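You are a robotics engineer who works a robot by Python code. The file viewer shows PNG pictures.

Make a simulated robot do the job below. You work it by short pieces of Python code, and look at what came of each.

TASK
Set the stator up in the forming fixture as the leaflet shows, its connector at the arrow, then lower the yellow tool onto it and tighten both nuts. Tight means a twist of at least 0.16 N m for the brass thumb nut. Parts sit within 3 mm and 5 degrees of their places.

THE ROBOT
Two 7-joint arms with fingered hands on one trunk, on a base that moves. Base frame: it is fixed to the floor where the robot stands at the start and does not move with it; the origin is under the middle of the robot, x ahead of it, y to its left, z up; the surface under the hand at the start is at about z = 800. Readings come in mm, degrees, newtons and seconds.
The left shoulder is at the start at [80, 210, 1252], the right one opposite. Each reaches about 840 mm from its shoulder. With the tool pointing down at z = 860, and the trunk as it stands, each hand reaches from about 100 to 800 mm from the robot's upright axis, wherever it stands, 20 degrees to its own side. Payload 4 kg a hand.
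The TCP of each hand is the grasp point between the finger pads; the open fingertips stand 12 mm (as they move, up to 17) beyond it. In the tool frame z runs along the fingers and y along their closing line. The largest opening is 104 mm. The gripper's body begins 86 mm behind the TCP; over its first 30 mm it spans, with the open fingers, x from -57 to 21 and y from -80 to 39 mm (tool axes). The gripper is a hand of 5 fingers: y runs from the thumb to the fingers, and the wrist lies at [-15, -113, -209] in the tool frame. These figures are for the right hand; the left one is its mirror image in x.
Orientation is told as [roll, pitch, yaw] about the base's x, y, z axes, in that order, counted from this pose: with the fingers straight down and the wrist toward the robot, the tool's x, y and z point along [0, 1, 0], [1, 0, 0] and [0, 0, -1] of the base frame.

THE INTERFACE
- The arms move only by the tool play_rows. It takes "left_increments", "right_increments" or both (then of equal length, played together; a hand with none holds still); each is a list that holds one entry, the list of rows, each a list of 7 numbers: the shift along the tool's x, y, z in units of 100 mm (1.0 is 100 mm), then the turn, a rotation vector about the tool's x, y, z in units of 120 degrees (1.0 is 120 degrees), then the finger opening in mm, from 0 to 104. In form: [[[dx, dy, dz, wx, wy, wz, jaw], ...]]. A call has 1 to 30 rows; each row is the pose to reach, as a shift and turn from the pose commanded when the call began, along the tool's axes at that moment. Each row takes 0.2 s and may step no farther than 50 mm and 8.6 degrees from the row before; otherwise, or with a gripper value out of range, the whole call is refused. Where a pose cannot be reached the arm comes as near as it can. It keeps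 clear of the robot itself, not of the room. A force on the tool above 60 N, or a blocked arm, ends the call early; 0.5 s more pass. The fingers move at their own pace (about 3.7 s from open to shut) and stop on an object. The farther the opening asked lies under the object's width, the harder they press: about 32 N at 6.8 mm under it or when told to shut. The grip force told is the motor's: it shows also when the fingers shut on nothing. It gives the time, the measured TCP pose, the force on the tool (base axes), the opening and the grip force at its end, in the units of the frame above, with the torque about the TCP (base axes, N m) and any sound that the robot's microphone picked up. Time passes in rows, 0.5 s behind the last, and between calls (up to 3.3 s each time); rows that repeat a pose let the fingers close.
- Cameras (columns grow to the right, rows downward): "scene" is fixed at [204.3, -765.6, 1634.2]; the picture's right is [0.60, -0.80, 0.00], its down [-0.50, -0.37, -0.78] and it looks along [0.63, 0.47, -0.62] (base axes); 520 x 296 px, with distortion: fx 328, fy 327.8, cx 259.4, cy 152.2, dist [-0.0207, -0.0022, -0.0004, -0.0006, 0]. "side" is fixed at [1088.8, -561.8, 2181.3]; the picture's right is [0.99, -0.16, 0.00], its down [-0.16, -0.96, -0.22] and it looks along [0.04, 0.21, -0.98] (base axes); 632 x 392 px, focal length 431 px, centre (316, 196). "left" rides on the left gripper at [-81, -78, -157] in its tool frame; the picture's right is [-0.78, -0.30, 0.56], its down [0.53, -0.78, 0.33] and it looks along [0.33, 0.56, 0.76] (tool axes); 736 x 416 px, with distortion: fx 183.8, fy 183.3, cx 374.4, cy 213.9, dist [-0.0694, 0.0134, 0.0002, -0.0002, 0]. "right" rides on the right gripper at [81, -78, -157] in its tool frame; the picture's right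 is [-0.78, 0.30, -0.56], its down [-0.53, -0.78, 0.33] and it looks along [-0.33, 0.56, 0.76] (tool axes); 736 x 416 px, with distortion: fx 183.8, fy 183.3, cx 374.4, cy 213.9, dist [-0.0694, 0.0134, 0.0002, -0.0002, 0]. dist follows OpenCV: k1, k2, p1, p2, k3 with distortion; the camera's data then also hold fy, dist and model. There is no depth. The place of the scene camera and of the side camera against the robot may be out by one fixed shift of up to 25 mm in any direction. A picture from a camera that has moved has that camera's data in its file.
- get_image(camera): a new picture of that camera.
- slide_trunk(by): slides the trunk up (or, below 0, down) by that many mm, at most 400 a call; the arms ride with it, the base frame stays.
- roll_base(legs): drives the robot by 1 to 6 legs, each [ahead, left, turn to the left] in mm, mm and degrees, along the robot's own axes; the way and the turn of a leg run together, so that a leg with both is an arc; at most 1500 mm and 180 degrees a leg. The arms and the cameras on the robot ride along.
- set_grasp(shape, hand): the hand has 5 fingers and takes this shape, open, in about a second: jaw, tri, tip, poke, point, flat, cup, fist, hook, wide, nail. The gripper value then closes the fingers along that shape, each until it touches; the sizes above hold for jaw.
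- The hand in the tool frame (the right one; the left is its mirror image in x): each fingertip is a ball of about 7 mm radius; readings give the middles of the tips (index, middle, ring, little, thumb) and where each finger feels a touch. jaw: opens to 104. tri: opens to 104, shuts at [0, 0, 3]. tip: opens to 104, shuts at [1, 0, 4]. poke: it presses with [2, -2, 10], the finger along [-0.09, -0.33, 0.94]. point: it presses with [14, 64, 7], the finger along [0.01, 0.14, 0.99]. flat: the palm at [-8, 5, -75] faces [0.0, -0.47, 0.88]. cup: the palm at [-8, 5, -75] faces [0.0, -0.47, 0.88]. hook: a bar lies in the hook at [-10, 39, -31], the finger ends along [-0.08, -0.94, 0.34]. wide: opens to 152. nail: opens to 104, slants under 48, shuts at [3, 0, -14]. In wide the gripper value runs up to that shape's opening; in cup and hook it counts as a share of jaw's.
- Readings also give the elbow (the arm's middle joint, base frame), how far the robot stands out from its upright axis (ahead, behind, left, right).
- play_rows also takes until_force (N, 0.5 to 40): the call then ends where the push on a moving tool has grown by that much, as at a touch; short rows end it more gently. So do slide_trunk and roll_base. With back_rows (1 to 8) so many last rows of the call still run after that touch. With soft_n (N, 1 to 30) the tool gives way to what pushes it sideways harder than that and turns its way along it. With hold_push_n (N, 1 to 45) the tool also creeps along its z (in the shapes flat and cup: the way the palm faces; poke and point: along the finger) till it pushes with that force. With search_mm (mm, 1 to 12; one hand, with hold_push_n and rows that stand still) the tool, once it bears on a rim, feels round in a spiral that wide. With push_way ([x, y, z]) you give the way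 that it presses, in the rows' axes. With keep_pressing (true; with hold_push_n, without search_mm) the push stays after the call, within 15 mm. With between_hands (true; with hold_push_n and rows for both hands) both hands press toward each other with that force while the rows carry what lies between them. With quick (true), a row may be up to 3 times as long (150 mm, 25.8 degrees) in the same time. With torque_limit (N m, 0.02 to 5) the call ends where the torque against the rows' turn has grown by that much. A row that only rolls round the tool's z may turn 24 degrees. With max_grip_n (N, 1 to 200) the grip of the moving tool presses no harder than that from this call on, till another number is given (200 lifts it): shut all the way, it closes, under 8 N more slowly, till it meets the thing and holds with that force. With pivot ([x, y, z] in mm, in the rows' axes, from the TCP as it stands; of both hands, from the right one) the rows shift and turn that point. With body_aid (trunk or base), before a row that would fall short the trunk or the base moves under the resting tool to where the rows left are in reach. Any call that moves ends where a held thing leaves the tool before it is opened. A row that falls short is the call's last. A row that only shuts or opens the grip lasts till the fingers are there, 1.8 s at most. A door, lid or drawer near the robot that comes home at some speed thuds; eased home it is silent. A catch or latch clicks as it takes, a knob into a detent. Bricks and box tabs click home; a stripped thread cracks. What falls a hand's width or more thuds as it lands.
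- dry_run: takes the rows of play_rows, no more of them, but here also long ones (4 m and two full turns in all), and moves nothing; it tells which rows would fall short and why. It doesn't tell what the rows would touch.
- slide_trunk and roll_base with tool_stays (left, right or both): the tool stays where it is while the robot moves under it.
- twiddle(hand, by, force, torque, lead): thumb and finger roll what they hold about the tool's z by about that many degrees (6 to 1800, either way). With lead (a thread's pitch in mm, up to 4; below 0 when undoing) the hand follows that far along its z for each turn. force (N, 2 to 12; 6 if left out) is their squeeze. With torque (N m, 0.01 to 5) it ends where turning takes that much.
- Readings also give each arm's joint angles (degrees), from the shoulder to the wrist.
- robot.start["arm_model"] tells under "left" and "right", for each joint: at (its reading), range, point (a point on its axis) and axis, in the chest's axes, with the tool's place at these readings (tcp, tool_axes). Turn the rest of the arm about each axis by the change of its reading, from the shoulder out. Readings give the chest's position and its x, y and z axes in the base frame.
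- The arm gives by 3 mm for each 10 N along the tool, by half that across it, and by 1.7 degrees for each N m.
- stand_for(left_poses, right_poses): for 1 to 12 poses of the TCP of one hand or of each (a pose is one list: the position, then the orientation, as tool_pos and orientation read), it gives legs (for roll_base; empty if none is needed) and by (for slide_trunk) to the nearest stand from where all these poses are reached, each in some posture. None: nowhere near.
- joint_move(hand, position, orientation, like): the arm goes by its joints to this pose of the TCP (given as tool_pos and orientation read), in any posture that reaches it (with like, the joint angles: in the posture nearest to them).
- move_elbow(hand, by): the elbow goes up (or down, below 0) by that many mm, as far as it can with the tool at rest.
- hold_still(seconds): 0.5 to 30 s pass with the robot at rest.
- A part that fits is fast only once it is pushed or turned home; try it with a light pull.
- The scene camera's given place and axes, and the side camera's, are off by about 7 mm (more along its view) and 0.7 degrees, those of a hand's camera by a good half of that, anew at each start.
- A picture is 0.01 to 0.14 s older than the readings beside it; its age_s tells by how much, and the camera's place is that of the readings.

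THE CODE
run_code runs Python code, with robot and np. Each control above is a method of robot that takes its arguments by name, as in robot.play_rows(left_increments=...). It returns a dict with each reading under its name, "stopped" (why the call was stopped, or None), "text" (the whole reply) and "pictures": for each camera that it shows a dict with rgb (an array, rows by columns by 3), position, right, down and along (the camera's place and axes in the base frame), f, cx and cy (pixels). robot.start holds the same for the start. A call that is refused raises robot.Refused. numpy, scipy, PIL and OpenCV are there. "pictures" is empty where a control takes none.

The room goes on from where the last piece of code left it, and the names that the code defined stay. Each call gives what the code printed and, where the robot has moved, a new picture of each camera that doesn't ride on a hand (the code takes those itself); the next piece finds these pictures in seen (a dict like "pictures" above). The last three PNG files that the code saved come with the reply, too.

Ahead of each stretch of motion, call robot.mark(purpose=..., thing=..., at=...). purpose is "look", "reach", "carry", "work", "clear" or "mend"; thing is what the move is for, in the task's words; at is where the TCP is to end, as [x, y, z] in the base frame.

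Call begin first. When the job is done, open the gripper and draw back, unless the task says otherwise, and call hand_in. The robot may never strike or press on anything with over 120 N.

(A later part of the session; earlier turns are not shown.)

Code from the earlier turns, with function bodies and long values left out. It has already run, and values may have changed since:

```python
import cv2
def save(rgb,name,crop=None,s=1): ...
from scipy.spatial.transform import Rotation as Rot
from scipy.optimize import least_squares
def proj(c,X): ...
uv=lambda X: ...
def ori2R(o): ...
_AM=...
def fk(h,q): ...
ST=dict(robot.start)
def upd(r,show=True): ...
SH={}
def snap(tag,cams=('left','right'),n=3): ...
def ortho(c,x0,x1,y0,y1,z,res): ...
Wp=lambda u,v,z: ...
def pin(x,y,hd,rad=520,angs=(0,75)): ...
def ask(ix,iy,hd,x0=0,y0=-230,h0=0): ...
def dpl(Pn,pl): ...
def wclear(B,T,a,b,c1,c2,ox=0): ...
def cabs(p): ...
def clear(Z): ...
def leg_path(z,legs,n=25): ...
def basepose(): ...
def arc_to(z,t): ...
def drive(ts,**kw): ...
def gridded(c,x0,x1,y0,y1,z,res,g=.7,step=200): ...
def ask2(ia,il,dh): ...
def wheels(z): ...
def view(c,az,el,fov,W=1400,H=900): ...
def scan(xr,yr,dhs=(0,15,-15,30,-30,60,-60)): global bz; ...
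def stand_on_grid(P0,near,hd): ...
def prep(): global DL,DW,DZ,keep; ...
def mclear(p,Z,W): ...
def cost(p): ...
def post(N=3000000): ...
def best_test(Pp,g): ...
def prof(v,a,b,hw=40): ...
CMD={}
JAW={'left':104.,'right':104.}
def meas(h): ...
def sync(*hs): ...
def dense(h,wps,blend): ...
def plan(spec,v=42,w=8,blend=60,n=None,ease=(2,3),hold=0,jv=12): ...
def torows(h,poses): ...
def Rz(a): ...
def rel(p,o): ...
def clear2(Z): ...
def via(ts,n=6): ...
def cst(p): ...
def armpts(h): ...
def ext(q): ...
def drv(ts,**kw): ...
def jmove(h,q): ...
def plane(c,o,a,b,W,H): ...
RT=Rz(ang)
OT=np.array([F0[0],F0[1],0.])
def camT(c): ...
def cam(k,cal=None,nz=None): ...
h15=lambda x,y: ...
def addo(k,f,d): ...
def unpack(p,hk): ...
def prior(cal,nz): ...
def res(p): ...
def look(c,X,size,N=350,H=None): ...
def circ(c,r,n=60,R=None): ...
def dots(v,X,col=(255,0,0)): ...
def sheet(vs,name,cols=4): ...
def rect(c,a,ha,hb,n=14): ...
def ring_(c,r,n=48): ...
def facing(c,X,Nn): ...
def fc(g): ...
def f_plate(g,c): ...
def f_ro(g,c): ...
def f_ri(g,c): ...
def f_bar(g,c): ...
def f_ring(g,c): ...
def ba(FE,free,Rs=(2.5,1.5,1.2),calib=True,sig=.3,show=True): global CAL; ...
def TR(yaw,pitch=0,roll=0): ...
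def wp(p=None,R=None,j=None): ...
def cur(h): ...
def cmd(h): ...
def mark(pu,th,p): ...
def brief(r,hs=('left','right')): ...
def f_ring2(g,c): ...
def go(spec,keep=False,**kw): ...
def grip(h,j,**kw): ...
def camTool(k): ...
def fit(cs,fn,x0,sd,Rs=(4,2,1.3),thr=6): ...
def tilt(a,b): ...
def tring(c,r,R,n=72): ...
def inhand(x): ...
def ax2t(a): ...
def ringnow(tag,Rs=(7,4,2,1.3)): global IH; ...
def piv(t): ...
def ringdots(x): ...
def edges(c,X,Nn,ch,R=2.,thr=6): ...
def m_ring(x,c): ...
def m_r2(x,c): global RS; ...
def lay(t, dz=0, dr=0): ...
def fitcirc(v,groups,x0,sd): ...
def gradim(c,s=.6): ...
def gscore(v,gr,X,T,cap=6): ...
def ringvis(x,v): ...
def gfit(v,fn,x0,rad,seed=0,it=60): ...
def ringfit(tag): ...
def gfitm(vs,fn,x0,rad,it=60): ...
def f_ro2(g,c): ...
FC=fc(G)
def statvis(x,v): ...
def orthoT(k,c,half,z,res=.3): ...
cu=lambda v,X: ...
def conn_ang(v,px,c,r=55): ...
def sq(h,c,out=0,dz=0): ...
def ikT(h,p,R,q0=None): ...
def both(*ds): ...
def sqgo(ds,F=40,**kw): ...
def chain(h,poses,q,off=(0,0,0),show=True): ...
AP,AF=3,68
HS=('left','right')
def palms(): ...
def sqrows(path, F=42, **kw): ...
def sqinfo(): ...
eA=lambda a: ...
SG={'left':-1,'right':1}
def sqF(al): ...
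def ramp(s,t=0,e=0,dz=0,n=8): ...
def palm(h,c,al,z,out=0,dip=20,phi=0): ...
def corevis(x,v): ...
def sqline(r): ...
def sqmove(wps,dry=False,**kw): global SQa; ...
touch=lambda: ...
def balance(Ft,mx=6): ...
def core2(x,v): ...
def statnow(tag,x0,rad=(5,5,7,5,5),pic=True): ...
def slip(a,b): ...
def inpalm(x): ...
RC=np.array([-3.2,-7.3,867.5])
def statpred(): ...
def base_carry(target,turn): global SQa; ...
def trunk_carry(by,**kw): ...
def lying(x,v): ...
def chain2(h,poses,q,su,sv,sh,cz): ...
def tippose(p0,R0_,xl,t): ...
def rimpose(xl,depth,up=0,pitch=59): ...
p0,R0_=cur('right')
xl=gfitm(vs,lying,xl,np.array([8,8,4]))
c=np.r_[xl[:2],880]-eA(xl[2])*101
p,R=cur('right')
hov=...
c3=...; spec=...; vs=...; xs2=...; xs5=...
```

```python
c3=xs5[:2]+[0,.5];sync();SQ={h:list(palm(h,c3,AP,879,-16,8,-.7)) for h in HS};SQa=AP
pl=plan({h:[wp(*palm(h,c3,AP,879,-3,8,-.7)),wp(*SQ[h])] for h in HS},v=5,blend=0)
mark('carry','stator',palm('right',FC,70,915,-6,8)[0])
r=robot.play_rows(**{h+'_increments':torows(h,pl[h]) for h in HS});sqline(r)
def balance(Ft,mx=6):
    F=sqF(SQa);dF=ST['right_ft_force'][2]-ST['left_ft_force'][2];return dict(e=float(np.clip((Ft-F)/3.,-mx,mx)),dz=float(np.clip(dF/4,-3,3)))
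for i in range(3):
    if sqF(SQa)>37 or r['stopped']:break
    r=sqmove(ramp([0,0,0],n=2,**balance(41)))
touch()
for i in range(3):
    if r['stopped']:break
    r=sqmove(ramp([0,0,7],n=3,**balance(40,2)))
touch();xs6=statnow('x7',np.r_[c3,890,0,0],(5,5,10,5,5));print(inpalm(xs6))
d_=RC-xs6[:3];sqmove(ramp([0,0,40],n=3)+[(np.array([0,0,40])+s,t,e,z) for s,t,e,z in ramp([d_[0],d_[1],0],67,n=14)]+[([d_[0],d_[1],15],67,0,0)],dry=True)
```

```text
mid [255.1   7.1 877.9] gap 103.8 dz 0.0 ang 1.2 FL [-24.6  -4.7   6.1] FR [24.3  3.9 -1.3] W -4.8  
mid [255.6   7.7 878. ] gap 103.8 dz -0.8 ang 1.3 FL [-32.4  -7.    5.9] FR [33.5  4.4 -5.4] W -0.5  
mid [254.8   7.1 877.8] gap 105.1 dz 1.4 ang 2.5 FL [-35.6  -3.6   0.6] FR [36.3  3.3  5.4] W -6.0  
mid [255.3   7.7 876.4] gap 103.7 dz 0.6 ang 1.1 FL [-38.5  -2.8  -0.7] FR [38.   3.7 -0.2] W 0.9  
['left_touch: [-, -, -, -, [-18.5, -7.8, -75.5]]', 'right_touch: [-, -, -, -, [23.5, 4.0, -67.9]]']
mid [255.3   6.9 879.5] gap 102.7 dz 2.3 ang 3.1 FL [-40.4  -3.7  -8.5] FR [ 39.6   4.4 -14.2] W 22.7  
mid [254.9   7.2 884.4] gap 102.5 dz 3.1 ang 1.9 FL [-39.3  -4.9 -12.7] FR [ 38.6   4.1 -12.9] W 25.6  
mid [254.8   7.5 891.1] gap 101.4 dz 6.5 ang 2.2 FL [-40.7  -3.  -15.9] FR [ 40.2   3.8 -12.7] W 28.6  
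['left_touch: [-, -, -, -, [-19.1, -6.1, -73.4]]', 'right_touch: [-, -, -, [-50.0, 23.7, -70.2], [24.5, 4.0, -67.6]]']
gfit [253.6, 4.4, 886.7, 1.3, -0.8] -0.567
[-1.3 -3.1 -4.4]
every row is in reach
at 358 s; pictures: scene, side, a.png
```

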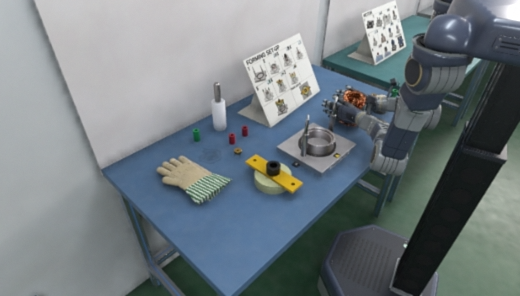

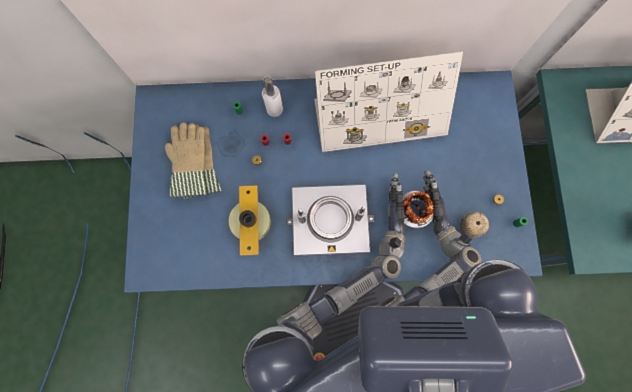

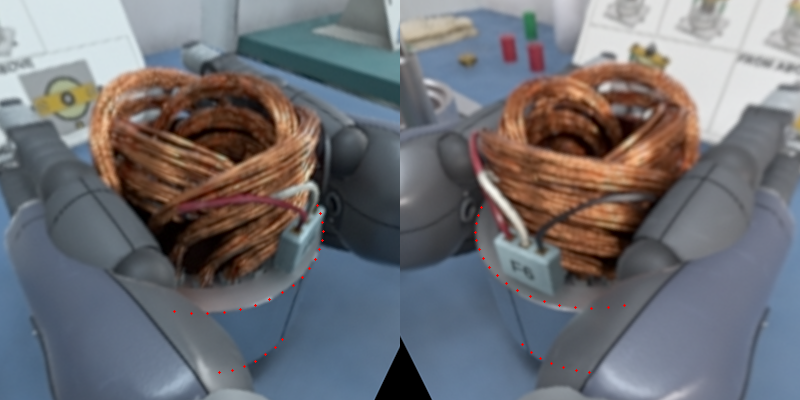

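```python
mark('mend','stator',palm('right',c3,AP,877,-5,8)[0])
r=sqmove(ramp([0,0,-14],n=4)+[([0,0,-16],0,-10,0),([0,0,-20],0,-19,-2),([0,0,-23],0,-21,-4)])
pp=[uv(p) for p in palms()];print(pp)
mark('carry','stator',palm('right',FC,70,915,-6,8)[0])
s_=[0,0,878.5-(pp[0][2]+pp[1][2])/2];dz_=pp[0][2]-pp[1][2]
r=sqmove([(s_,0,0,dz_)]+[(s_,0,e,dz_) for e in(6,12,18,22)])
for i in range(3):
    if sqF(SQa)>47.5 or r['stopped']:break
    r=sqmove(ramp([0,0,2],n=2,**balance(50.5)))
for i in range(2):
    if r['stopped']:break
    r=sqmove(ramp([0,0,8],n=3,**balance(50.5,2)))
touch();xs6=statnow('x8',np.r_[c3,890,0,0],(5,5,10,5,5));print(inpalm(xs6))
```

```text
mid [255.1   6.  876.6] gap 107.3 dz -8.0 ang 3.4 FL [-2.7  0.1  0.5] FR [5.8 0.4 1.9] W -2.4  
[array([201.7,   2.8, 880.6]), array([308.5,   9.2, 872.6])]
mid [255.2   5.9 878.2] gap 101.7 dz 0.8 ang 2.8 FL [-43.4  -7.5   7.9] FR [42.5  5.3 -5.5] W -2.4  
mid [255.2   6.1 877.9] gap 101.5 dz 0.7 ang 2.6 FL [-48.5  -8.2   2.3] FR [45.6  7.  -7.6] W 5.3  
mid [255.5   6.1 878.2] gap 101.5 dz 1.0 ang 2.6 FL [-49.2  -7.1  -1.9] FR [46.6  3.  -9.6] W 11.5  
mid [253.9   6.9 883.6] gap 104.4 dz 1.7 ang 1.8 FL [-47.6  -3.9 -11.3] FR [ 48.3   3.9 -15.4] W 26.7  
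mid [254.7   5.8 890.3] gap 101.7 dz -0.1 ang 1.5 FL [-51.8  -4.1 -12.6] FR [ 51.6   4.3 -13.8] W 26.4  
['left_touch: [-, -, -, [49.1, 20.3, -73.3], [-19.9, -4.6, -73.1]]', 'right_touch: [-, -, -, [-50.1, 25.3, -68.8], [24.0, 5.2, -68.3]]']
gfit [255.8, 7.0, 892.1, 0.7, 1.1] -0.648
[1.2 1.2 1.8]
at 366 s; pictures: scene, side, a.png
```

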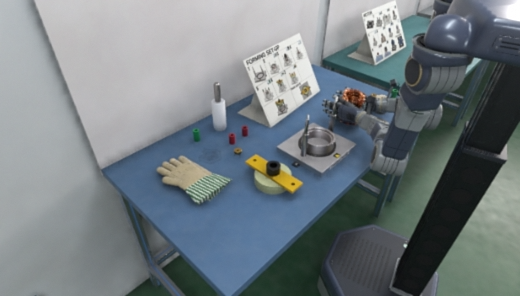

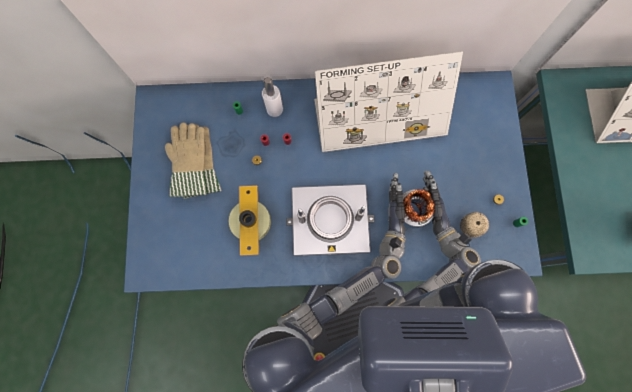

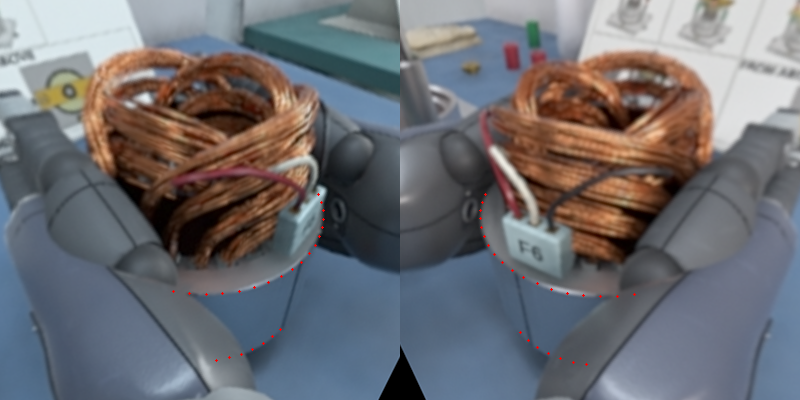

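```python
_slip=slip
import io,contextlib
def slipmm(ref,tag='cur'):
    snap(tag,HS,1);out=[]
    for h in HS:
        A_,B_=[cv2.cvtColor(SH[t+'_'+h]['rgb'].astype(np.uint8),cv2.COLOR_RGB2GRAY) for t in(ref,tag)];im=SH[ref+'_'+h]['rgb']
        m=cv2.erode(cv2.morphologyEx(((im[...,0]>im[...,2]+18)&(im[...,0]>im[...,1]+15)).astype(np.uint8),cv2.MORPH_CLOSE,np.ones((5,5))),np.ones((13,13)))
        p=cv2.goodFeaturesToTrack(A_,40,.02,4,mask=m);q,st,_=cv2.calcOpticalFlowPyrLK(A_,B_,p,None,winSize=(13,13),maxLevel=2);f=np.median((q-p)[st[:,0]>0,0],0)
        out.append(np.linalg.solve(np.array([[-1.15,.15],[.42,-1.18]]) if h=='left' else np.array([[1.11,-.03],[.43,-1.2]]),f))
    out=np.array(out);print('   slid down',out[:,0],'fwd',out[:,1]);return out
def steps(lst,ref,lim=4,F=50):
    for s,t,n in lst:
        b=balance(F,2);r=sqmove([(np.array(s)*k,t*k,b['e']*min(1,2*k),b['dz']*k) for k in np.arange(1,n+1)/n])
        o=slipmm(ref)
        if r['stopped'] or o[:,0].max()>lim or abs(o[:,1].mean())>8 or not 43<sqF(SQa)<55.5:print('pause');return False
    return True
ok=steps([([0,0,20],0,5),([0,0,22],0,5),([0,0,0],5,3),([0,0,0],10,5),([0,0,0],12,5),([0,0,0],14,5),([0,0,0],14,5)],'x8');print(SQa,ST['time_s'])
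```

```text
mid [254.6   6.5 909.1] gap 101.5 dz -2.4 ang 1.4 FL [-52.5  -4.7 -13.7] FR [ 51.9   3.8 -14.3] W 28.0  
   slid down [2.8 0.7] fwd [0.2 0.3]
mid [254.5   8.2 931.7] gap 100.4 dz -1.7 ang 0.2 FL [-51.8  -5.  -12.8] FR [ 50.9   4.  -14.1] W 26.9  
   slid down [4.8 2.6] fwd [-0.1  0.8]
pause
3.0 368.6
at 369 s; pictures: scene, side
```

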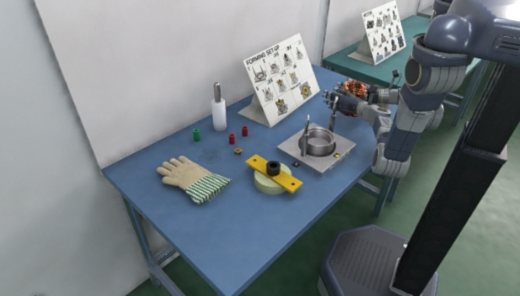

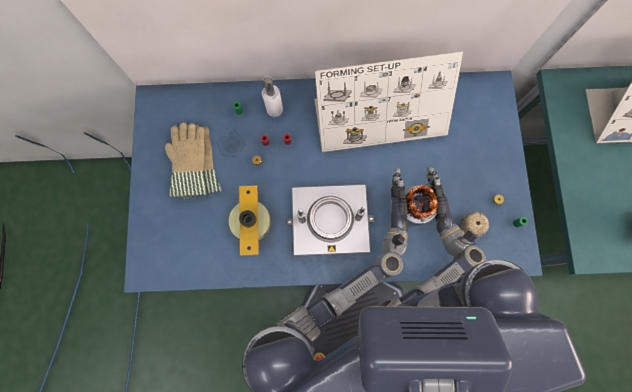

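```python
def share():
    o=[]
    for h in HS:
        p,R=cur(h);F=RT.T@ST[h+'_ft_force'];T=RT.T@ST[h+'_torque'];th=R@[22*SG[h],0,-70.5];Tt=T-np.cross(th/1000,F);o.append(round(float(-SG[h]*(Tt@eA(SQa+90))/.072),1))
    print('   force on lower edges',o)
share()
def sqtilt(dphi,e=0,n=3):
    for h in HS:CMD[h]=wp(*SQ[h])[:2]
    def at(h,k):
        p,R=SQ[h];c=p+R@[22*SG[h],0,-70.5];Rt=Rot.from_rotvec(eA(SQa+90)*np.radians(dphi[h]*k)*SG[h]).as_matrix();return [c+Rt@(p-c)-SG[h]*eA(SQa)*e*k,Rt@R]
    r=robot.play_rows(**{h+'_increments':torows(h,[wp(*at(h,k),104.) for k in np.arange(1,n+1)/n]) for h in HS});sqline(r);SQ.update({h:at(h,1) for h in HS});share();return r
r=sqtilt({'left':2.5,'right':2.5});o=slipmm('x8');touch()
if not r['stopped'] and o[:,0].max()<9:
    r=sqmove(ramp([0,0,0],18,n=9,**balance(51,2)));share();o=slipmm('x8');touch()
```

```text
force on lower edges [14.4, 13.6]
mid [254.8   8.8 932.8] gap 104.0 dz -0.0 ang -1.1 FL [-53.5  -3.6 -12.7] FR [ 54.    2.7 -14.7] W 27.4  
   force on lower edges [23.5, 24.3]
   slid down [5.1 2.7] fwd [-1.   0.2]
['left_touch: [-, -, -, [49.1, 20.4, -73.1], [-17.0, -7.3, -73.7]]', 'right_touch: [-, -, -, [-49.5, 26.9, -69.3], [26.7, 5.5, -67.3]]']
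mid [255.7   8.1 932.4] gap 102.7 dz -1.7 ang 16.0 FL [-50.9 -17.2 -11.3] FR [ 50.2  17.4 -16. ] W 27.3  
   force on lower edges [22.5, 24.4]
   slid down [7.1 4.2] fwd [ 0.4 -1. ]
['left_touch: [-, -, -, [49.5, 22.9, -71.8], [-18.5, -5.1, -73.4]]', 'right_touch: [-, -, -, [-51.1, 25.4, -70.7], [23.5, 6.2, -66.1]]']
at 372 s; pictures: scene, side
```

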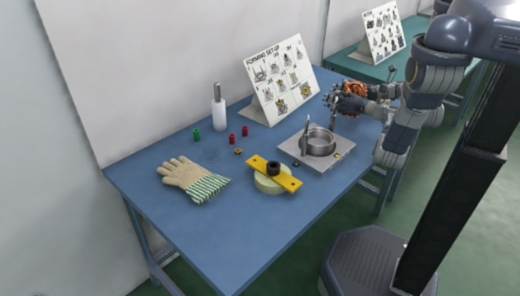

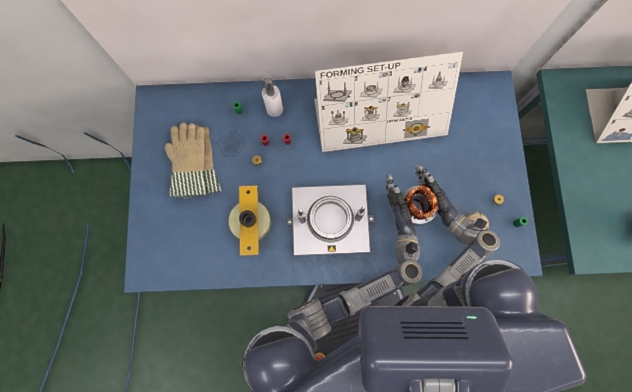

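```python
import inspect
snap('y0',('left','right','scene','side'),2)
im=np.vstack([SH['y0_left']['rgb'],SH['y0_right']['rgb']]);save(im,'a.png')
sheet([look('y0_side',[100,0,900],700,500),look('y0_scene',[100,0,900],700,500)],'b.png',2)
```

```text
at 372 s; pictures: a.png, b.png
```

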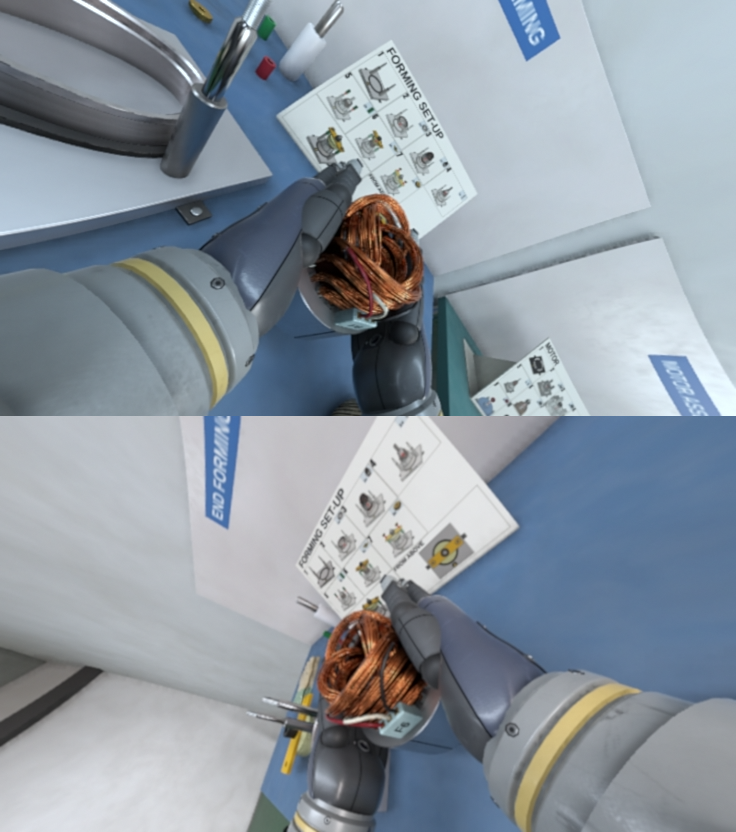

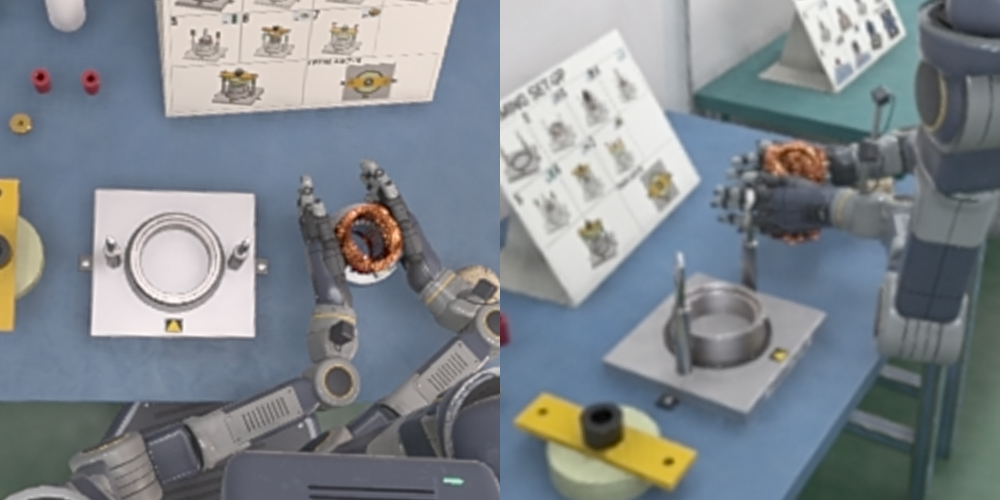

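```python
mark('carry','stator',[RC[0],RC[1],930])
r=sqtilt({'left':-3,'right':-3},e=0.3,n=2)
if not r['stopped']:
    b=balance(51,2)
    r=sqtilt({'left':-2.5,'right':-2.5},e=b['e']+.7,n=2)
touch();o=slipmm('x8');print(ST['time_s'])
if not r['stopped'] and o[:,0].max()<9.5 and 45<sqF(SQa)<55:
    steps([([0,0,0],10,3)],'x8',lim=11,F=51);share();touch();print(ST['time_s'])
```

```text
mid [256.    8.7 931.3] gap 103.1 dz -0.4 ang 17.6 FL [-47.7 -18.3 -11.9] FR [ 48.8  18.5 -14.9] W 26.8  
   force on lower edges [12.2, 14.7]
mid [255.7   8.3 931.2] gap 103.2 dz 2.2 ang 18.0 FL [-49.4 -20.1 -12.7] FR [ 49.1  19.5 -12.4] W 25.1  
   force on lower edges [4.5, 5.6]
['left_touch: [-, -, -, -, [-19.6, -1.6, -71.3]]', 'right_touch: [-, -, -, [-49.8, 26.6, -67.5], [23.6, 7.0, -67.0]]']
   slid down [7.3 4.9] fwd [2.8 0.7]
373.8
mid [254.6   8.2 930.5] gap 103.7 dz 1.8 ang 19.3 FL [-47.8 -20.6 -13.9] FR [ 47.   19.3 -12.9] W 26.8  ['left hand out of reach, approached as far as the arm can: row 2 (row 2: the arm would meet the other arm; short by 6.0 mm and 6.0 degrees)']
   slid down [8.7 4.4] fwd [ 2.7 -2.2]
   force on lower edges [4.8, 5.0]
['left_touch: [-, -, -, -, [-21.7, -0.2, -70.3]]', 'right_touch: [-, -, -, [-50.8, 26.6, -68.0], [25.3, 7.0, -67.0]]']
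374.7
at 375 s; pictures: scene, side
```

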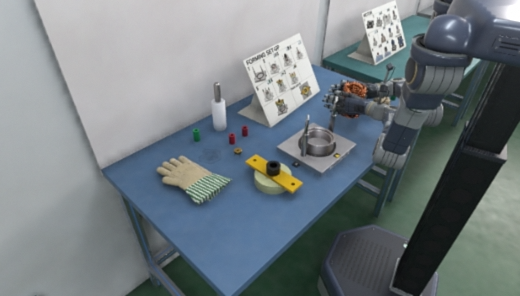

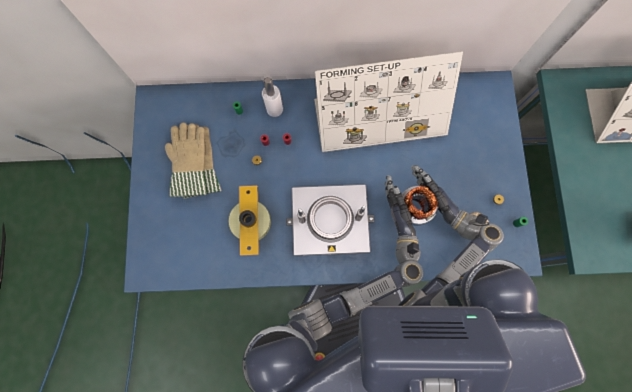

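```python
print(ST['text'])
for h in HS:
    p,R=cur(h);print(h,'meas',p,'SQ',SQ[h][0],'rot diff',np.degrees(Rot.from_matrix(R@SQ[h][1].T).as_rotvec()))
    ca=np.array(ST['chest axes']).T;ps=fk(h,np.array(ST[h+'_joint angles']))[2]
    print([ (uv(ca@ps[i]+ST['chest position'])).round().tolist() for i in (1,3,4,5,6)])
print(_AM['left']['rg'].tolist(),_AM['right']['rg'].tolist())
```

```text
time_s: 374.7
left_tool_pos: [1420.4, -332.6, 932.8]
left_orientation: [-85.9, 7.5, 130.6]
left_ft_force: [-50.0, -14.6, -13.9]
left_torque: [0.85, -1.77, -1.24]
left_opening: 0.0
left_finger_force: 0.1
left_shape: flat
left_fingertips: [[-11.8, 96.0, -23.7], [11.2, 102.8, -15.2], [33.1, 97.2, -23.5], [55.2, 74.6, -35.9], [-34.2, 59.0, -46.3]]
left_touch: [-, -, -, -, [-21.7, -0.2, -70.3]]
left_joint angles: [-63.9, 17.1, -19.7, 60.2, 96.9, 60.3, 15.0]
left_elbow: [1048.7, -634.5, 999.5]
left hand out of reach, approached as far as the arm can: row 2 (row 2: the arm would meet the other arm; short by 6.0 mm and 6.0 degrees)
right_tool_pos: [1386.3, -349.1, 933.6]
right_orientation: [85.2, 6.2, 81.0]
right_ft_force: [49.0, 13.4, -12.9]
right_torque: [-0.21, 1.87, 0.91]
right_opening: 0.2
right_finger_force: 0.1
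right_shape: flat
right_fingertips: [[12.3, 96.1, -23.7], [-10.9, 106.9, -19.4], [-31.4, 97.9, -23.8], [-54.7, 77.5, -38.0], [33.3, 57.9, -47.5]]
right_touch: [-, -, -, [-50.8, 26.6, -68.0], [25.3, 7.0, -67.0]]
right_joint angles: [78.9, -13.2, -14.9, 88.8, 76.4, -98.3, -13.5]
right_elbow: [1326.7, -659.8, 1004.7]
left joints allow a turn about the tool's z of: [330.0, 0.0]
right joints allow a turn about the tool's z of: [80.0, 0.0]
trunk travel left (down, up): [-668.0, 172.0]
robot x, y, heading: [1211.7, -729.5, 97.4]
stands out: [464.0, 270.0, 293.0, 446.0]
chest position: [1214.0, -729.2, 1292.3]
chest axes: [[-0.1284, 0.9917, -0.0031], [-0.9917, -0.1284, 0.0024], [0.002, 0.0034, 1.0]]
stops so far: 6, the hardest at 62 N
left meas [259.9  43.7 932.8] SQ [273.2  54.2 945.5] rot diff [  1.1  -3.5 -11.7]
[[-119.0, -354.0, 1293.0], [-71.0, -303.0, 1000.0], [20.0, -267.0, 997.0], [202.0, -189.0, 949.0], [209.0, -120.0, 939.0]]
right meas [228.1  23.1 933.6] SQ [203.1  12.1 935.4] rot diff [-0.9  2.2 -4.5]
[[287.0, -249.0, 1292.0], [210.0, -291.0, 1004.0], [285.0, -228.0, 1001.0], [435.0, -98.0, 951.0], [380.0, -55.0, 942.0]]
[[-107.0, 107.0], [-66.0, 124.0], [-147.0, 147.0], [2.0, 147.0], [-164.0, 164.0], [-115.0, 115.0], [-172.0, 172.0]] [[-107.0, 107.0], [-66.0, 124.0], [-147.0, 147.0], [2.0, 147.0], [-164.0, 164.0], [-115.0, 115.0], [-172.0, 172.0]]
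at 375 s; pictures: none, as the robot has not moved
```

```python
SQ10={h:[SQ[h][0].copy(),SQ[h][1].copy()] for h in HS}
def pc_(h,P):return P[0]+P[1]@[8 if h=='left' else -8,5,-75]
mid=np.mean([pc_(h,SQ10[h]) for h in HS],0)
def back(h,t,e):return [mid+Rz(-t)@(SQ10[h][0]-mid)+SG[h]*eA(31-t)*e,Rz(-t)@SQ10[h][1]]
S0={h:back(h,10,-.7) for h in HS};S2={h:back(h,10/3,0) for h in HS}
# state at t=372
def untilt(h,P,d,e):
    p,R=P;p=p+SG[h]*eA(21)*e;c=p+R@[22*SG[h],0,-70.5];Rt=Rot.from_rotvec(eA(111)*np.radians(d)*SG[h]).as_matrix();return [c+Rt@(p-c),Rt@R]
S372={h:untilt(h,S0[h],5.5,.8) for h in HS}
old={'left':([1421.9,-330.7,938.3],[-87.2,8.3,129.6],[-52.6,-10.8,-11.3],[.42,-.36,-1.61]),'right':([1388.7,-344.3,937.3],[87.8,7.7,75.2],[52,11.1,-16],[.3,.64,1.25])}
for h in HS:
    for nm,P,(p,o,F,T) in(('372',S372[h],old[h]),('now/row2',S2[h],[ST[h+k] for k in('_tool_pos','_orientation','_ft_force','_torque')]),('now/row0',S0[h],[ST[h+k] for k in('_tool_pos','_orientation','_ft_force','_torque')])):
        p=RT.T@(np.array(p)-OT);R=RT.T@ori2R(o)
        print(h,nm,'dp',p-P[0],'dpalm',pc_(h,[p,R])-pc_(h,P),'dR',np.degrees(Rot.from_matrix(R@P[1].T).as_rotvec()),'F',RT.T@F,'T',np.round(RT.T@T,2).tolist())
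for h in HS:
    p,R=cur(h);m=np.mean([uv(q) for q in palms()],0)
    print(h,[(Rz(-23).dot(p+R@t-m)).round().tolist() for t in np.array(ST[h+'_fingertips'])])
```

```text
left 372 dp [-22.5  -5.4 -13.2] dpalm [-24.9  -3.1 -12.4] dR [-0.7  0.1 -2.5] F [-50.9 -17.2 -11.3] T [0.46, -0.31, -1.61]
left now/row2 dp [-16.1  -9.4 -12.7] dpalm [-24.2  -2.  -16.8] dR [ 1.  -3.6 -8.4] F [-47.8 -20.6 -13.9] T [1.06, -1.65, -1.24]
left now/row0 dp [-22.1  -6.8 -12.7] dpalm [-23.6  -5.2 -16.8] dR [ 0.7 -3.6 -1.7] F [-47.8 -20.6 -13.9] T [1.06, -1.65, -1.24]
right 372 dp [27.3  8.1 -4.1] dpalm [27.2  7.4 -4. ] dR [ 0.2 -0.  -0.6] F [ 50.2  17.4 -16. ] T [0.22, 0.67, 1.25]
right now/row2 dp [24.5  8.  -1.8] dpalm [24.5  6.5 -4.9] dR [-0.9  2.3 -1.1] F [ 47.   19.3 -12.9] T [-0.44, 1.83, 0.91]
right now/row0 dp [23.8  2.4 -1.8] dpalm [23.9  9.7 -4.9] dR [-0.7  2.3  5.5] F [ 47.   19.3 -12.9] T [-0.44, 1.83, 0.91]
left [[-43.0, 109.0, 3.0], [-38.0, 115.0, -21.0], [-43.0, 104.0, -41.0], [-45.0, 75.0, -59.0], [-48.0, 70.0, 32.0]]
right [[43.0, 103.0, 7.0], [44.0, 111.0, -18.0], [45.0, 98.0, -37.0], [50.0, 71.0, -56.0], [48.0, 61.0, 34.0]]
at 375 s; pictures: none, as the robot has not moved
```

```python
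SQ['left']=back('left',9.4,-.7);SQ['right']=S2['right'];SQa=24.
x=statnow('y1',[254,8,922,0,0],(8,8,12,6,6));print(inpalm(x))
D=np.r_[RC[:2]-x[:2],12];print(D)
for T in (48,54,60):
    print(T);sqmove([(D*k,T*k,0,0) for k in np.arange(1,21)/20],dry=True)
mid=np.mean([pc_(h,SQ[h]) for h in HS],0)
for h in HS:
    p,R=cur(h);chain(h,[(mid+D*k+Rz(54*k)@(p-mid),Rz(54*k)@R) for k in np.arange(0,6)/5],ST[h+'_joint angles'])
```

```text
gfit [252.6, 10.6, 925.9, 1.3, 3.1] -0.553
[-2.1  2.4 -4.5]
[-255.8  -17.9   12. ]
48
every row is in reach
54
every row is in reach
60
left hand would fall short: row 1 (row 1: the arm would meet the other arm; short by 8.0 mm and 2.0 degrees; another posture of the arm reaches the last pose; with body_aid the robot looks for a place from which the rows are in reach)
left [-64.  17. -20.  60.  97.  60.  15.] err 0.0 elbow [ -71. -303. 1000.] wrist [ 202. -187.  948.]
left [-64.  14. -18.  64.  98.  70.  14.] err 0.0 elbow [ -84. -316.  997.] wrist [ 188. -197.  950.]
left [-64.  11. -16.  68.  99.  79.  14.] err 0.0 elbow [ -95. -325.  994.] wrist [ 175. -200.  952.]
left [-63.   9. -15.  71. 100.  88.  14.] err 0.0 elbow [-104. -333.  993.] wrist [ 161. -196.  955.]
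left [-61.   7. -12.  73. 100.  94.  15.] err 0.0 elbow [-111. -339.  993.] wrist [ 145. -185.  957.]
left [-59.   6.  -9.  75. 101. 100.  15.] err 0.0 elbow [-116. -345.  992.] wrist [ 125. -167.  960.]
right [ 79. -13. -15.  88.  77. -98. -14.] err 0.0 elbow [ 212. -291. 1004.] wrist [434. -96. 948.]
right [ 74. -13. -21.  88.  75. -98. -13.] err 0.0 elbow [ 217. -298. 1004.] wrist [399. -64. 951.]
right [ 69. -11. -29.  87.  75. -96. -12.] err 0.0 elbow [ 233. -300. 1001.] wrist [357. -30. 953.]
right [ 62.  -6. -39.  83.  78. -91. -10.] err 0.0 elbow [ 261. -289.  995.] wrist [308.   5. 956.]
right [ 51.   3. -47.  77.  86. -84.  -8.] err 0.0 elbow [ 301. -254.  992.] wrist [252.  40. 958.]
right [ 34.  15. -50.  69.  96. -78.  -8.] err 0.0 elbow [ 324. -192.  999.] wrist [188.  74. 960.]
at 375 s; pictures: scene, side, a.png
```

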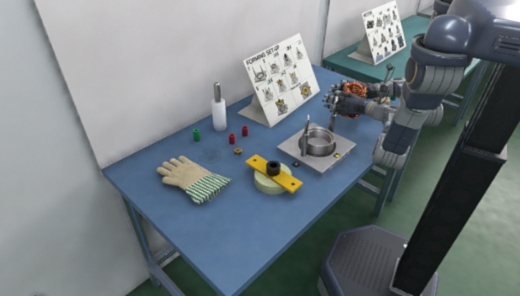

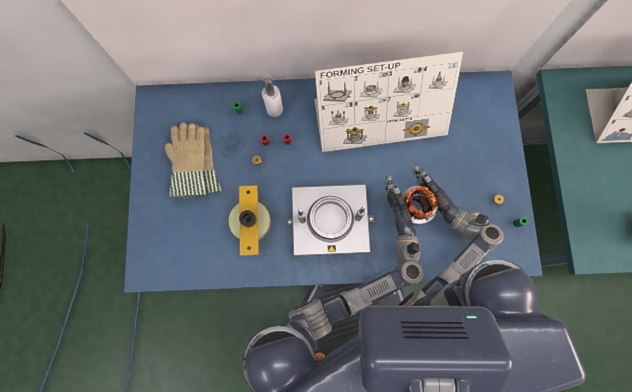

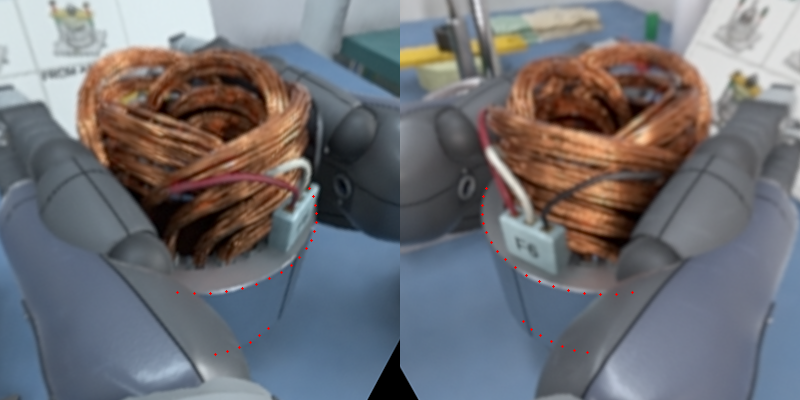

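```python
DC=D.copy();gk=lambda k:54*k**1.25;zk=lambda k:14*min(1,k/.15)
def carry(k0,k1,n,F=51,lim=14):
    b=balance(F,2);ks=np.linspace(k0,k1,n+1)[1:];f=(ks-k0)/(k1-k0)
    w=[(np.r_[DC[:2]*(k-k0),zk(k)-zk(k0)],gk(k)-gk(k0),b['e']*min(1,2*g),b['dz']*g) for k,g in zip(ks,f)]
    if not sqmove(w,dry=True):return False
    r=sqmove(w);o=slipmm('x8');share()
    if r['stopped'] or 'out of reach' in r['text'] or o[:,0].max()>lim or abs(o[:,1].mean())>8 or not 46<sqF(SQa)<55.5:print('pause');return False
    return True
ok=sqmove([(np.r_[DC[:2]*k,zk(k)],gk(k),0,0) for k in np.arange(1,28)/27],dry=True)
if ok:ok=carry(0,.15,4,lim=11)
touch();print(ok,ST['time_s'])
```

```text
every row is in reach
every row is in reach
mid [218.6   5.7 946.2] gap 102.8 dz 1.2 ang 25.0 FL [-47.4 -24.4 -14.4] FR [ 46.4  24.4 -12.7] W 27.1  
   slid down [9.7 7.2] fwd [ 2.7 -0.2]
   force on lower edges [5.7, 5.1]
['left_touch: [-, -, -, -, [-21.8, -0.2, -69.8]]', 'right_touch: [-, -, -, [-49.8, 27.0, -67.8], [24.7, 7.0, -66.6]]']
True 376.1
at 376 s; pictures: scene, side
```

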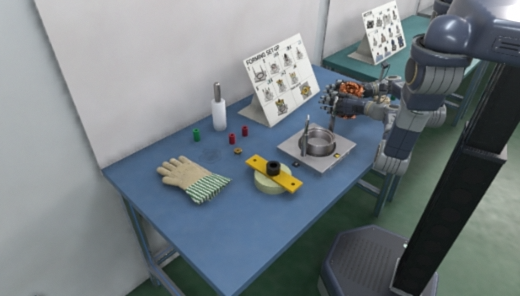

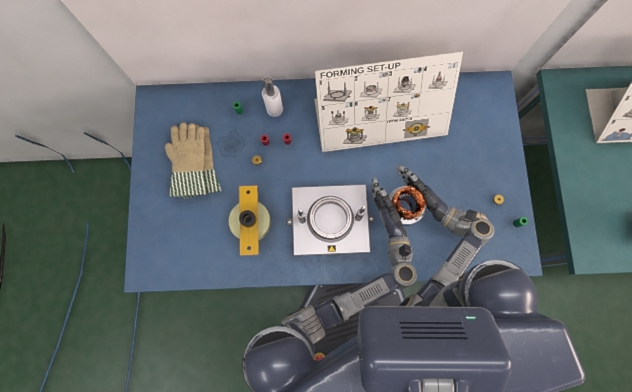

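```python
x=statnow('y2',[216.5,8,940,0,0],(6,6,8,6,6),pic=False);print(inpalm(x))
C={}
for h in HS:
    p,R=cur(h);C[h]=p+R@np.array(ST[h+'_touch'][4]);print(h,C[h],tilt(x[3],x[4]).T@(C[h]-x[:3]))
print(np.linalg.norm(C['left']-C['right']))
Rt=tilt(x[3],x[4])
vs=[]
for k in HS:
    v=look('y2_'+k,x[:3]+[0,0,25],150,600)
    dots(v,circ(x[:3]+Rt[:,2]*49.5,45,80,Rt),(0,255,0));dots(v,circ(x[:3],56.3,80,Rt));dots(v,circ(x[:3]+Rt[:,2]*35,45,80,Rt),(0,255,255))
    for h in HS:
        q=proj(v,C[h])[0];cv2.circle(v['rgb'],(int(q[0]),int(q[1])),4,(255,255,0),-1)
    vs.append(v)
sheet(vs,'a.png',2)
print([k for k in SH][-80:])
```

```text
gfit [214.8, 8.1, 937.7, -2.3, 3.6] -0.56
[-3.8  2.4 -8.4]
left [177.7 -11.  975.3] [-39.4 -20.5  34.3]
right [253.8  32.2 978.2] [36.4 22.4 43.8]
87.56104665100979
['r10_left', 'r11_left', 'r12_left', 'r13_left', 'r14_left', 'r14_right', 'r15_left', 'r16_left', 'u0_left', 'u0_right', 'u0_side', 'u0_scene', 'v0_right', 'v1_right', 'v2_right', 'v3_left', 'v3_right', 'v3_side', 'v3_scene', 'v4_left', 'v4_right', 'v5_left', 'v5_right', 'v6_left', 'v6_right', 'v7_left', 'v7_right', 'v8_left', 'v8_right', 'v9_left', 'v9_right', 'v10_left', 'v10_right', 'v11_left', 'v11_right', 'v11_scene', 'v12_left', 'v12_right', 'v12_side', 'w0_left', 'w0_right', 'w1_left', 'w1_right', 'w2_left', 'w2_right', 'w3_left', 'w3_right', 'w4_left', 'w4_right', 'x0_left', 'x0_right', 'x0_side', 'x0_scene', 'x1_right', 'x2_right', 'x2_side', 'x2_scene', 'x3_right', 'x3_side', 'x4_right', 'x4_side', 'x4_scene', 'x5_side', 'x5_scene', 'x6_left', 'x6_right', 'x7_left', 'x7_right', 'x8_left', 'x8_right', 'cur_left', 'cur_right', 'y0_left', 'y0_right', 'y0_scene', 'y0_side', 'y1_left', 'y1_right', 'y2_left', 'y2_right']
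at 376 s; pictures: a.png
```

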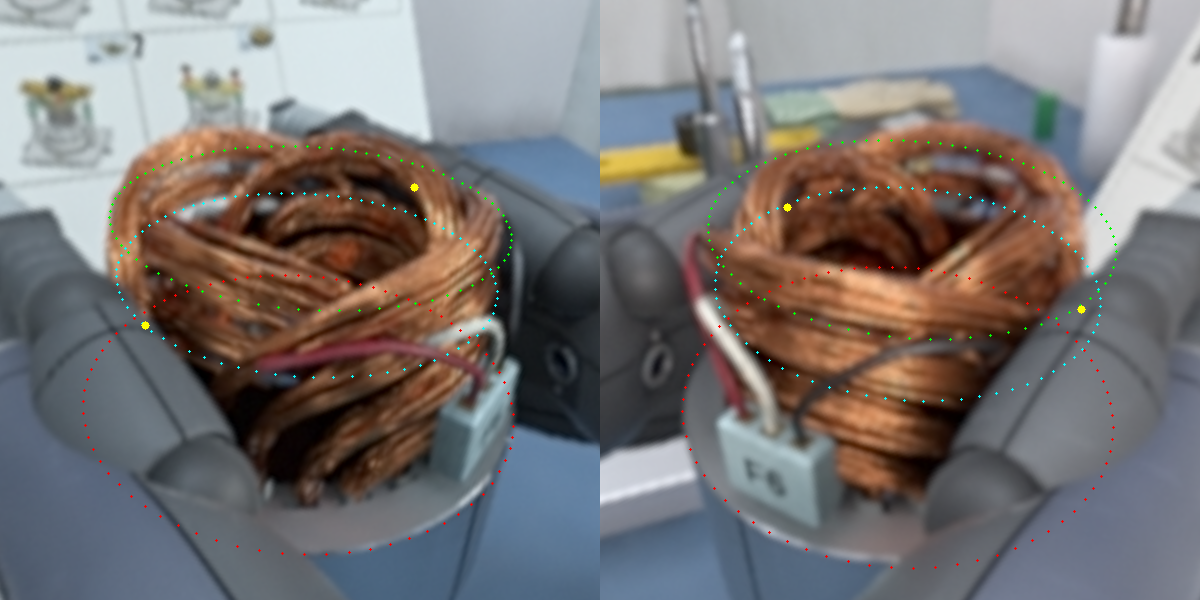

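```python
w=[(np.array([-1.5,-30,0])*k,-7*k,0,0) for k in (.25,.5,.75,1)]
if sqmove(w,dry=True):
    mark('mend','stator',[217,-24,872])
    r=trunk_carry(-28)
    r=sqmove(w);o=slipmm('x8')
    ca=np.array(ST['chest axes']).T
    for h in HS:
        ps=fk(h,np.array(ST[h+'_joint angles']))[2];print([(uv(ca@ps[i]+ST['chest position'])).round().tolist() for i in (3,5,6)])
    m=np.mean([uv(q) for q in palms()],0);x=statnow('y3',list(m+[-3.5,2.5,-10])+[0,0],(6,6,8,6,6));print(inpalm(x))
    snap('y3',('side','scene'),2);sheet([look('y3_side',[280,-40,880],500,500),look('y3_scene',[250,-40,880],500,500)],'b.png',2)
```

```text
every row is in reach
mid [217.2   6.2 917.8] gap 103.1 dz 6.0 ang 24.3 FL [-45.9 -24.6 -15.5] FR [ 47.3  25.1 -11.7] W 27.2  
mid [216.5 -23.4 917.5] gap 101.2 dz 4.4 ang 19.1 FL [-47.  -17.8 -16.8] FR [ 47.4  17.4 -10. ] W 26.8  
   slid down [12.6  9.1] fwd [3.5 4.4]
[[-114.0, -340.0, 965.0], [160.0, -221.0, 935.0], [169.0, -152.0, 926.0]]
[[161.0, -318.0, 1000.0], [393.0, -136.0, 939.0], [340.0, -91.0, 929.0]]
gfit [213.5, -20.7, 905.0, -1.6, 1.1] -0.461
[ -3.    2.7 -12.5]
at 379 s; pictures: scene, side, a.png, b.png
```

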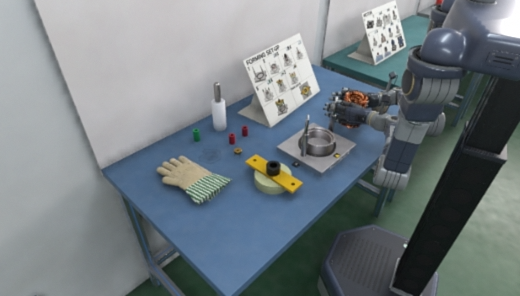

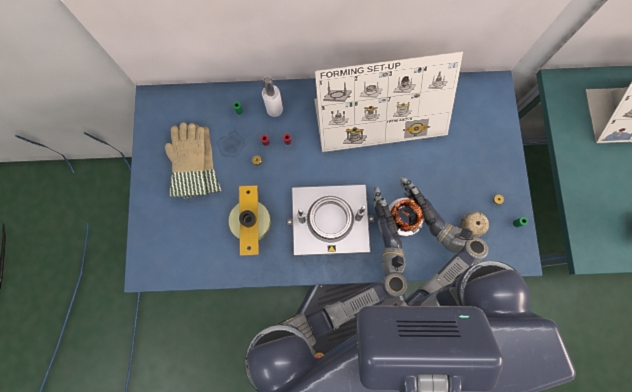

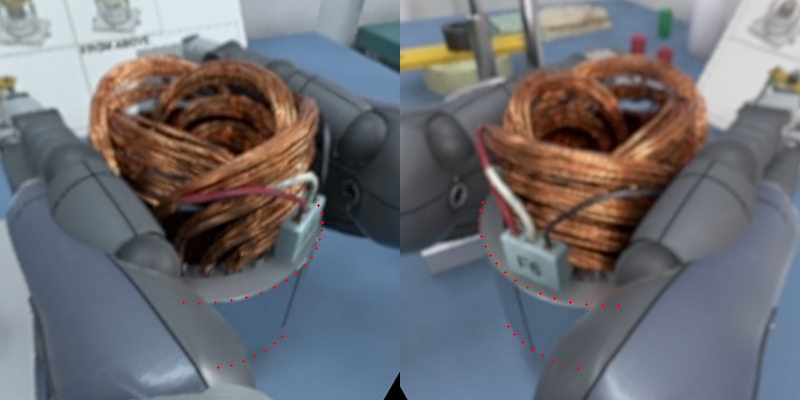

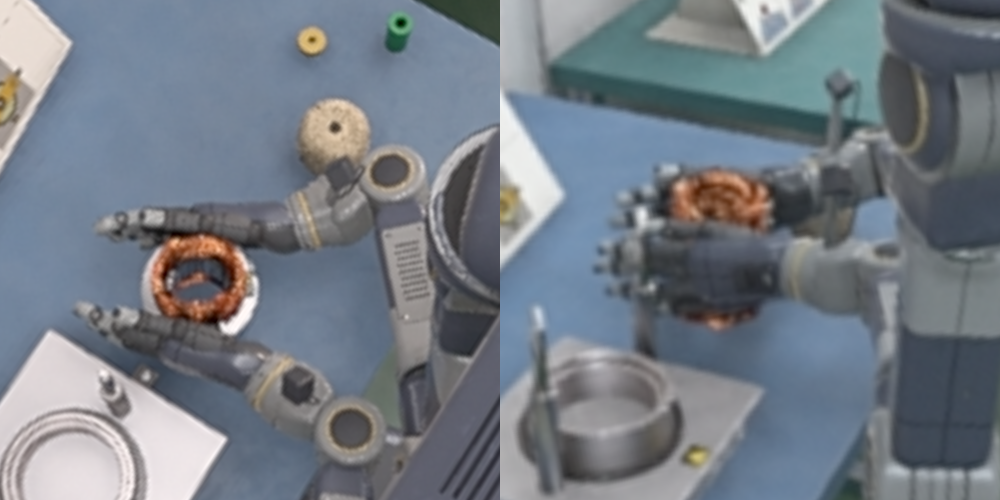

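```python
r=trunk_carry(-22)
r=sqmove([(np.array([0,0,-4.]),0,0,0),(np.array([0,0,-8.]),0,-3,-1),(np.array([0,0,-12.]),0,-12,1),(np.array([0,0,-16.]),0,-22,3),(np.array([0,0,-20.]),0,-28,4)])
touch();sync()
for h in HS:
    p,R=cur(h);print(h,p-SQ[h][0],np.degrees(Rot.from_matrix(R@SQ[h][1].T).as_rotvec()),'pad',p+R@[23*SG[h],3.5,-68.3],'low',min((p+R@t)[2] for t in np.array(ST[h+'_fingertips'])))
    best=least_squares(lambda a:Rot.from_matrix(palm(h,np.zeros(3),a[0],0,0,a[1],a[2])[1]@R.T).as_rotvec(),[20,20,0]).x;print('al,dip,phi',best)
x=statnow('y4',[214,-21,880.5,0,0],(8,8,2,1,1));print(ST['time_s'])
```

```text
mid [216.4 -23.9 897.3] gap 102.2 dz 2.2 ang 19.3 FL [-48.2 -18.  -14.5] FR [ 49.6  17.9 -12.6] W 27.1  
mid [216.6 -23.9 885.6] gap 111.6 dz -0.1 ang 22.6 FL [-0.7 -0.6 -0.4] FR [5.3 2.6 2.6] W -2.2  
['left_touch: [-, -, -, -, [-28.8, 2.6, -64.8]]', 'right_touch: [-, -, -, -, [27.3, 5.5, -66.2]]']
left [ 3.6 -0.6 -3. ] [ 0.3 -1.5 -1.7] pad [170.6 -37.  915.8] low 827.553748104439
al,dip,phi [17.9  8.2 -2.2]
right [2.5 1.7 1.2] [-0.   0.2  0. ] pad [257.9  -0.6 915.6] low 827.9801653392336
al,dip,phi [25.7  7.9 -3.6]
gfit [214.1, -21.7, 881.7, 0.4, 1.0] -0.601
381.4
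at 381 s; pictures: scene, side, a.png
```

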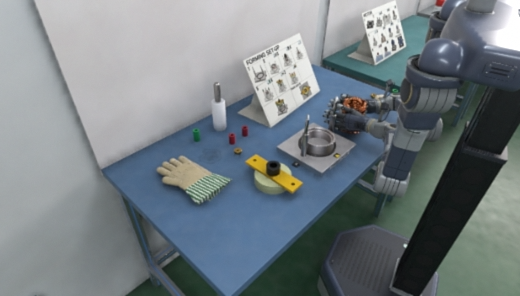

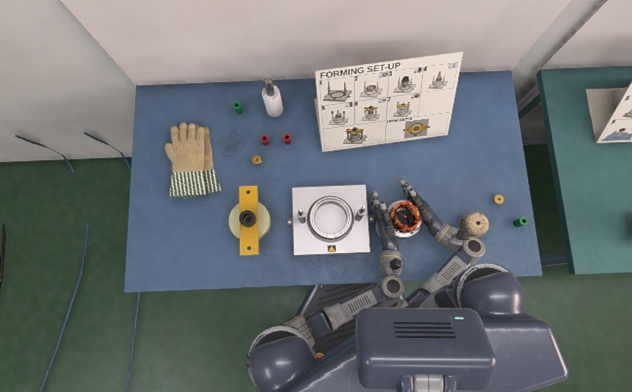

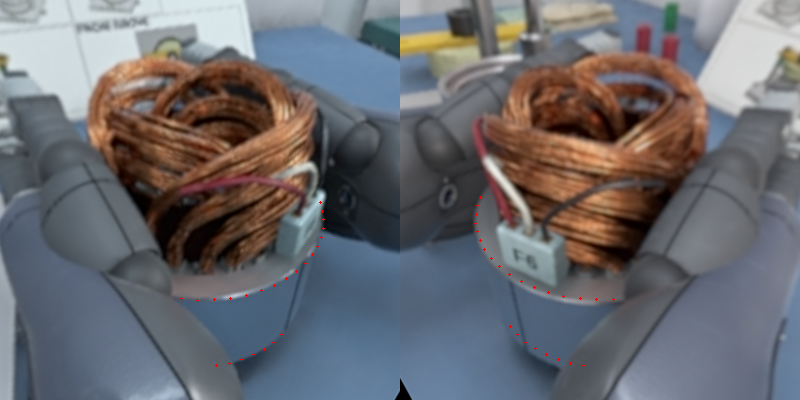

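```python
def padpose(h,c,al,z,r,dip=8,phi=-9):
    R=palm(h,c,al,z,0,dip,phi)[1];return np.r_[c[:2],z]+SG[h]*eA(al)*r-R@[23*SG[h],3.5,-68.3],R
c0=np.array([214.3,-21.0,880.5]);SQa=22.
tg={h:padpose(h,c0,SQa,900,49.5) for h in HS}
spec={h:[wp(*padpose(h,c0,SQa,908,51,phi=-6),104.),wp(*tg[h],104.)] for h in HS}
t=go(spec,dry=True,n=4)['text']
if t.startswith('every'):
    r=go(spec,n=4);touch()
    for h in HS:SQ[h]=list(cur(h));print(cur(h)[0]-tg[h][0])
    if not r['stopped']:
        r=sqmove(ramp([0,0,0],0,22,0,5));touch();share()
```

```text
dry 4 every row is in reach
left fingertips at the last pose, as now bent (base frame): [[1286.0, -309.0, 877.0], [1285.0, -302.0, 852.0], [1279.0, -315.0, 833.0], [1284.0, -344.0, 815.0], [1301.0, -348.0, 915.0]]
right fingertips at the last pose, as now bent (base frame): [[1395.0, -281.0, 876.0], [1398.0, -271.0, 852.0], [1404.0, -283.0, 832.0], [1416.0, -309.0, 814.0], [1403.0, -321.0, 909.0]]
t 382.7 left [210.5   5.2 864.4] [-78.    2.5  51. ] F [-0.1 -0.3 -0.3] T [0.03, 0.04, 0.02] open 0.0 grip 0.1
t 382.7 right [197.1  -0.4 863. ] [78.3  2.6 -7. ] F [2.6 1.8 0. ] T [-0.07, 0.1, 0.11] open 0.2 grip 0.0
  > right_touch: [-, -, -, -, [27.2, 5.2, -64.6]]
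['right_touch: [-, -, -, -, [27.2, 5.2, -64.6]]']
[-1.1 -0.3  0.6]
[-0.7 -0.3 -0.8]
mid [217.8 -26.9 869.9] gap 111.2 dz -1.6 ang 20.1 FL [-33.4 -21.2   5.9] FR [34.8 18.4 -3.5] W -2.4  
['left_touch: [-, -, -, -, [-22.9, -0.4, -69.5]]', 'right_touch: [-, -, -, -, [23.4, 6.3, -67.0]]']
   force on lower edges [0.9, -0.9]
at 384 s; pictures: scene, side
```

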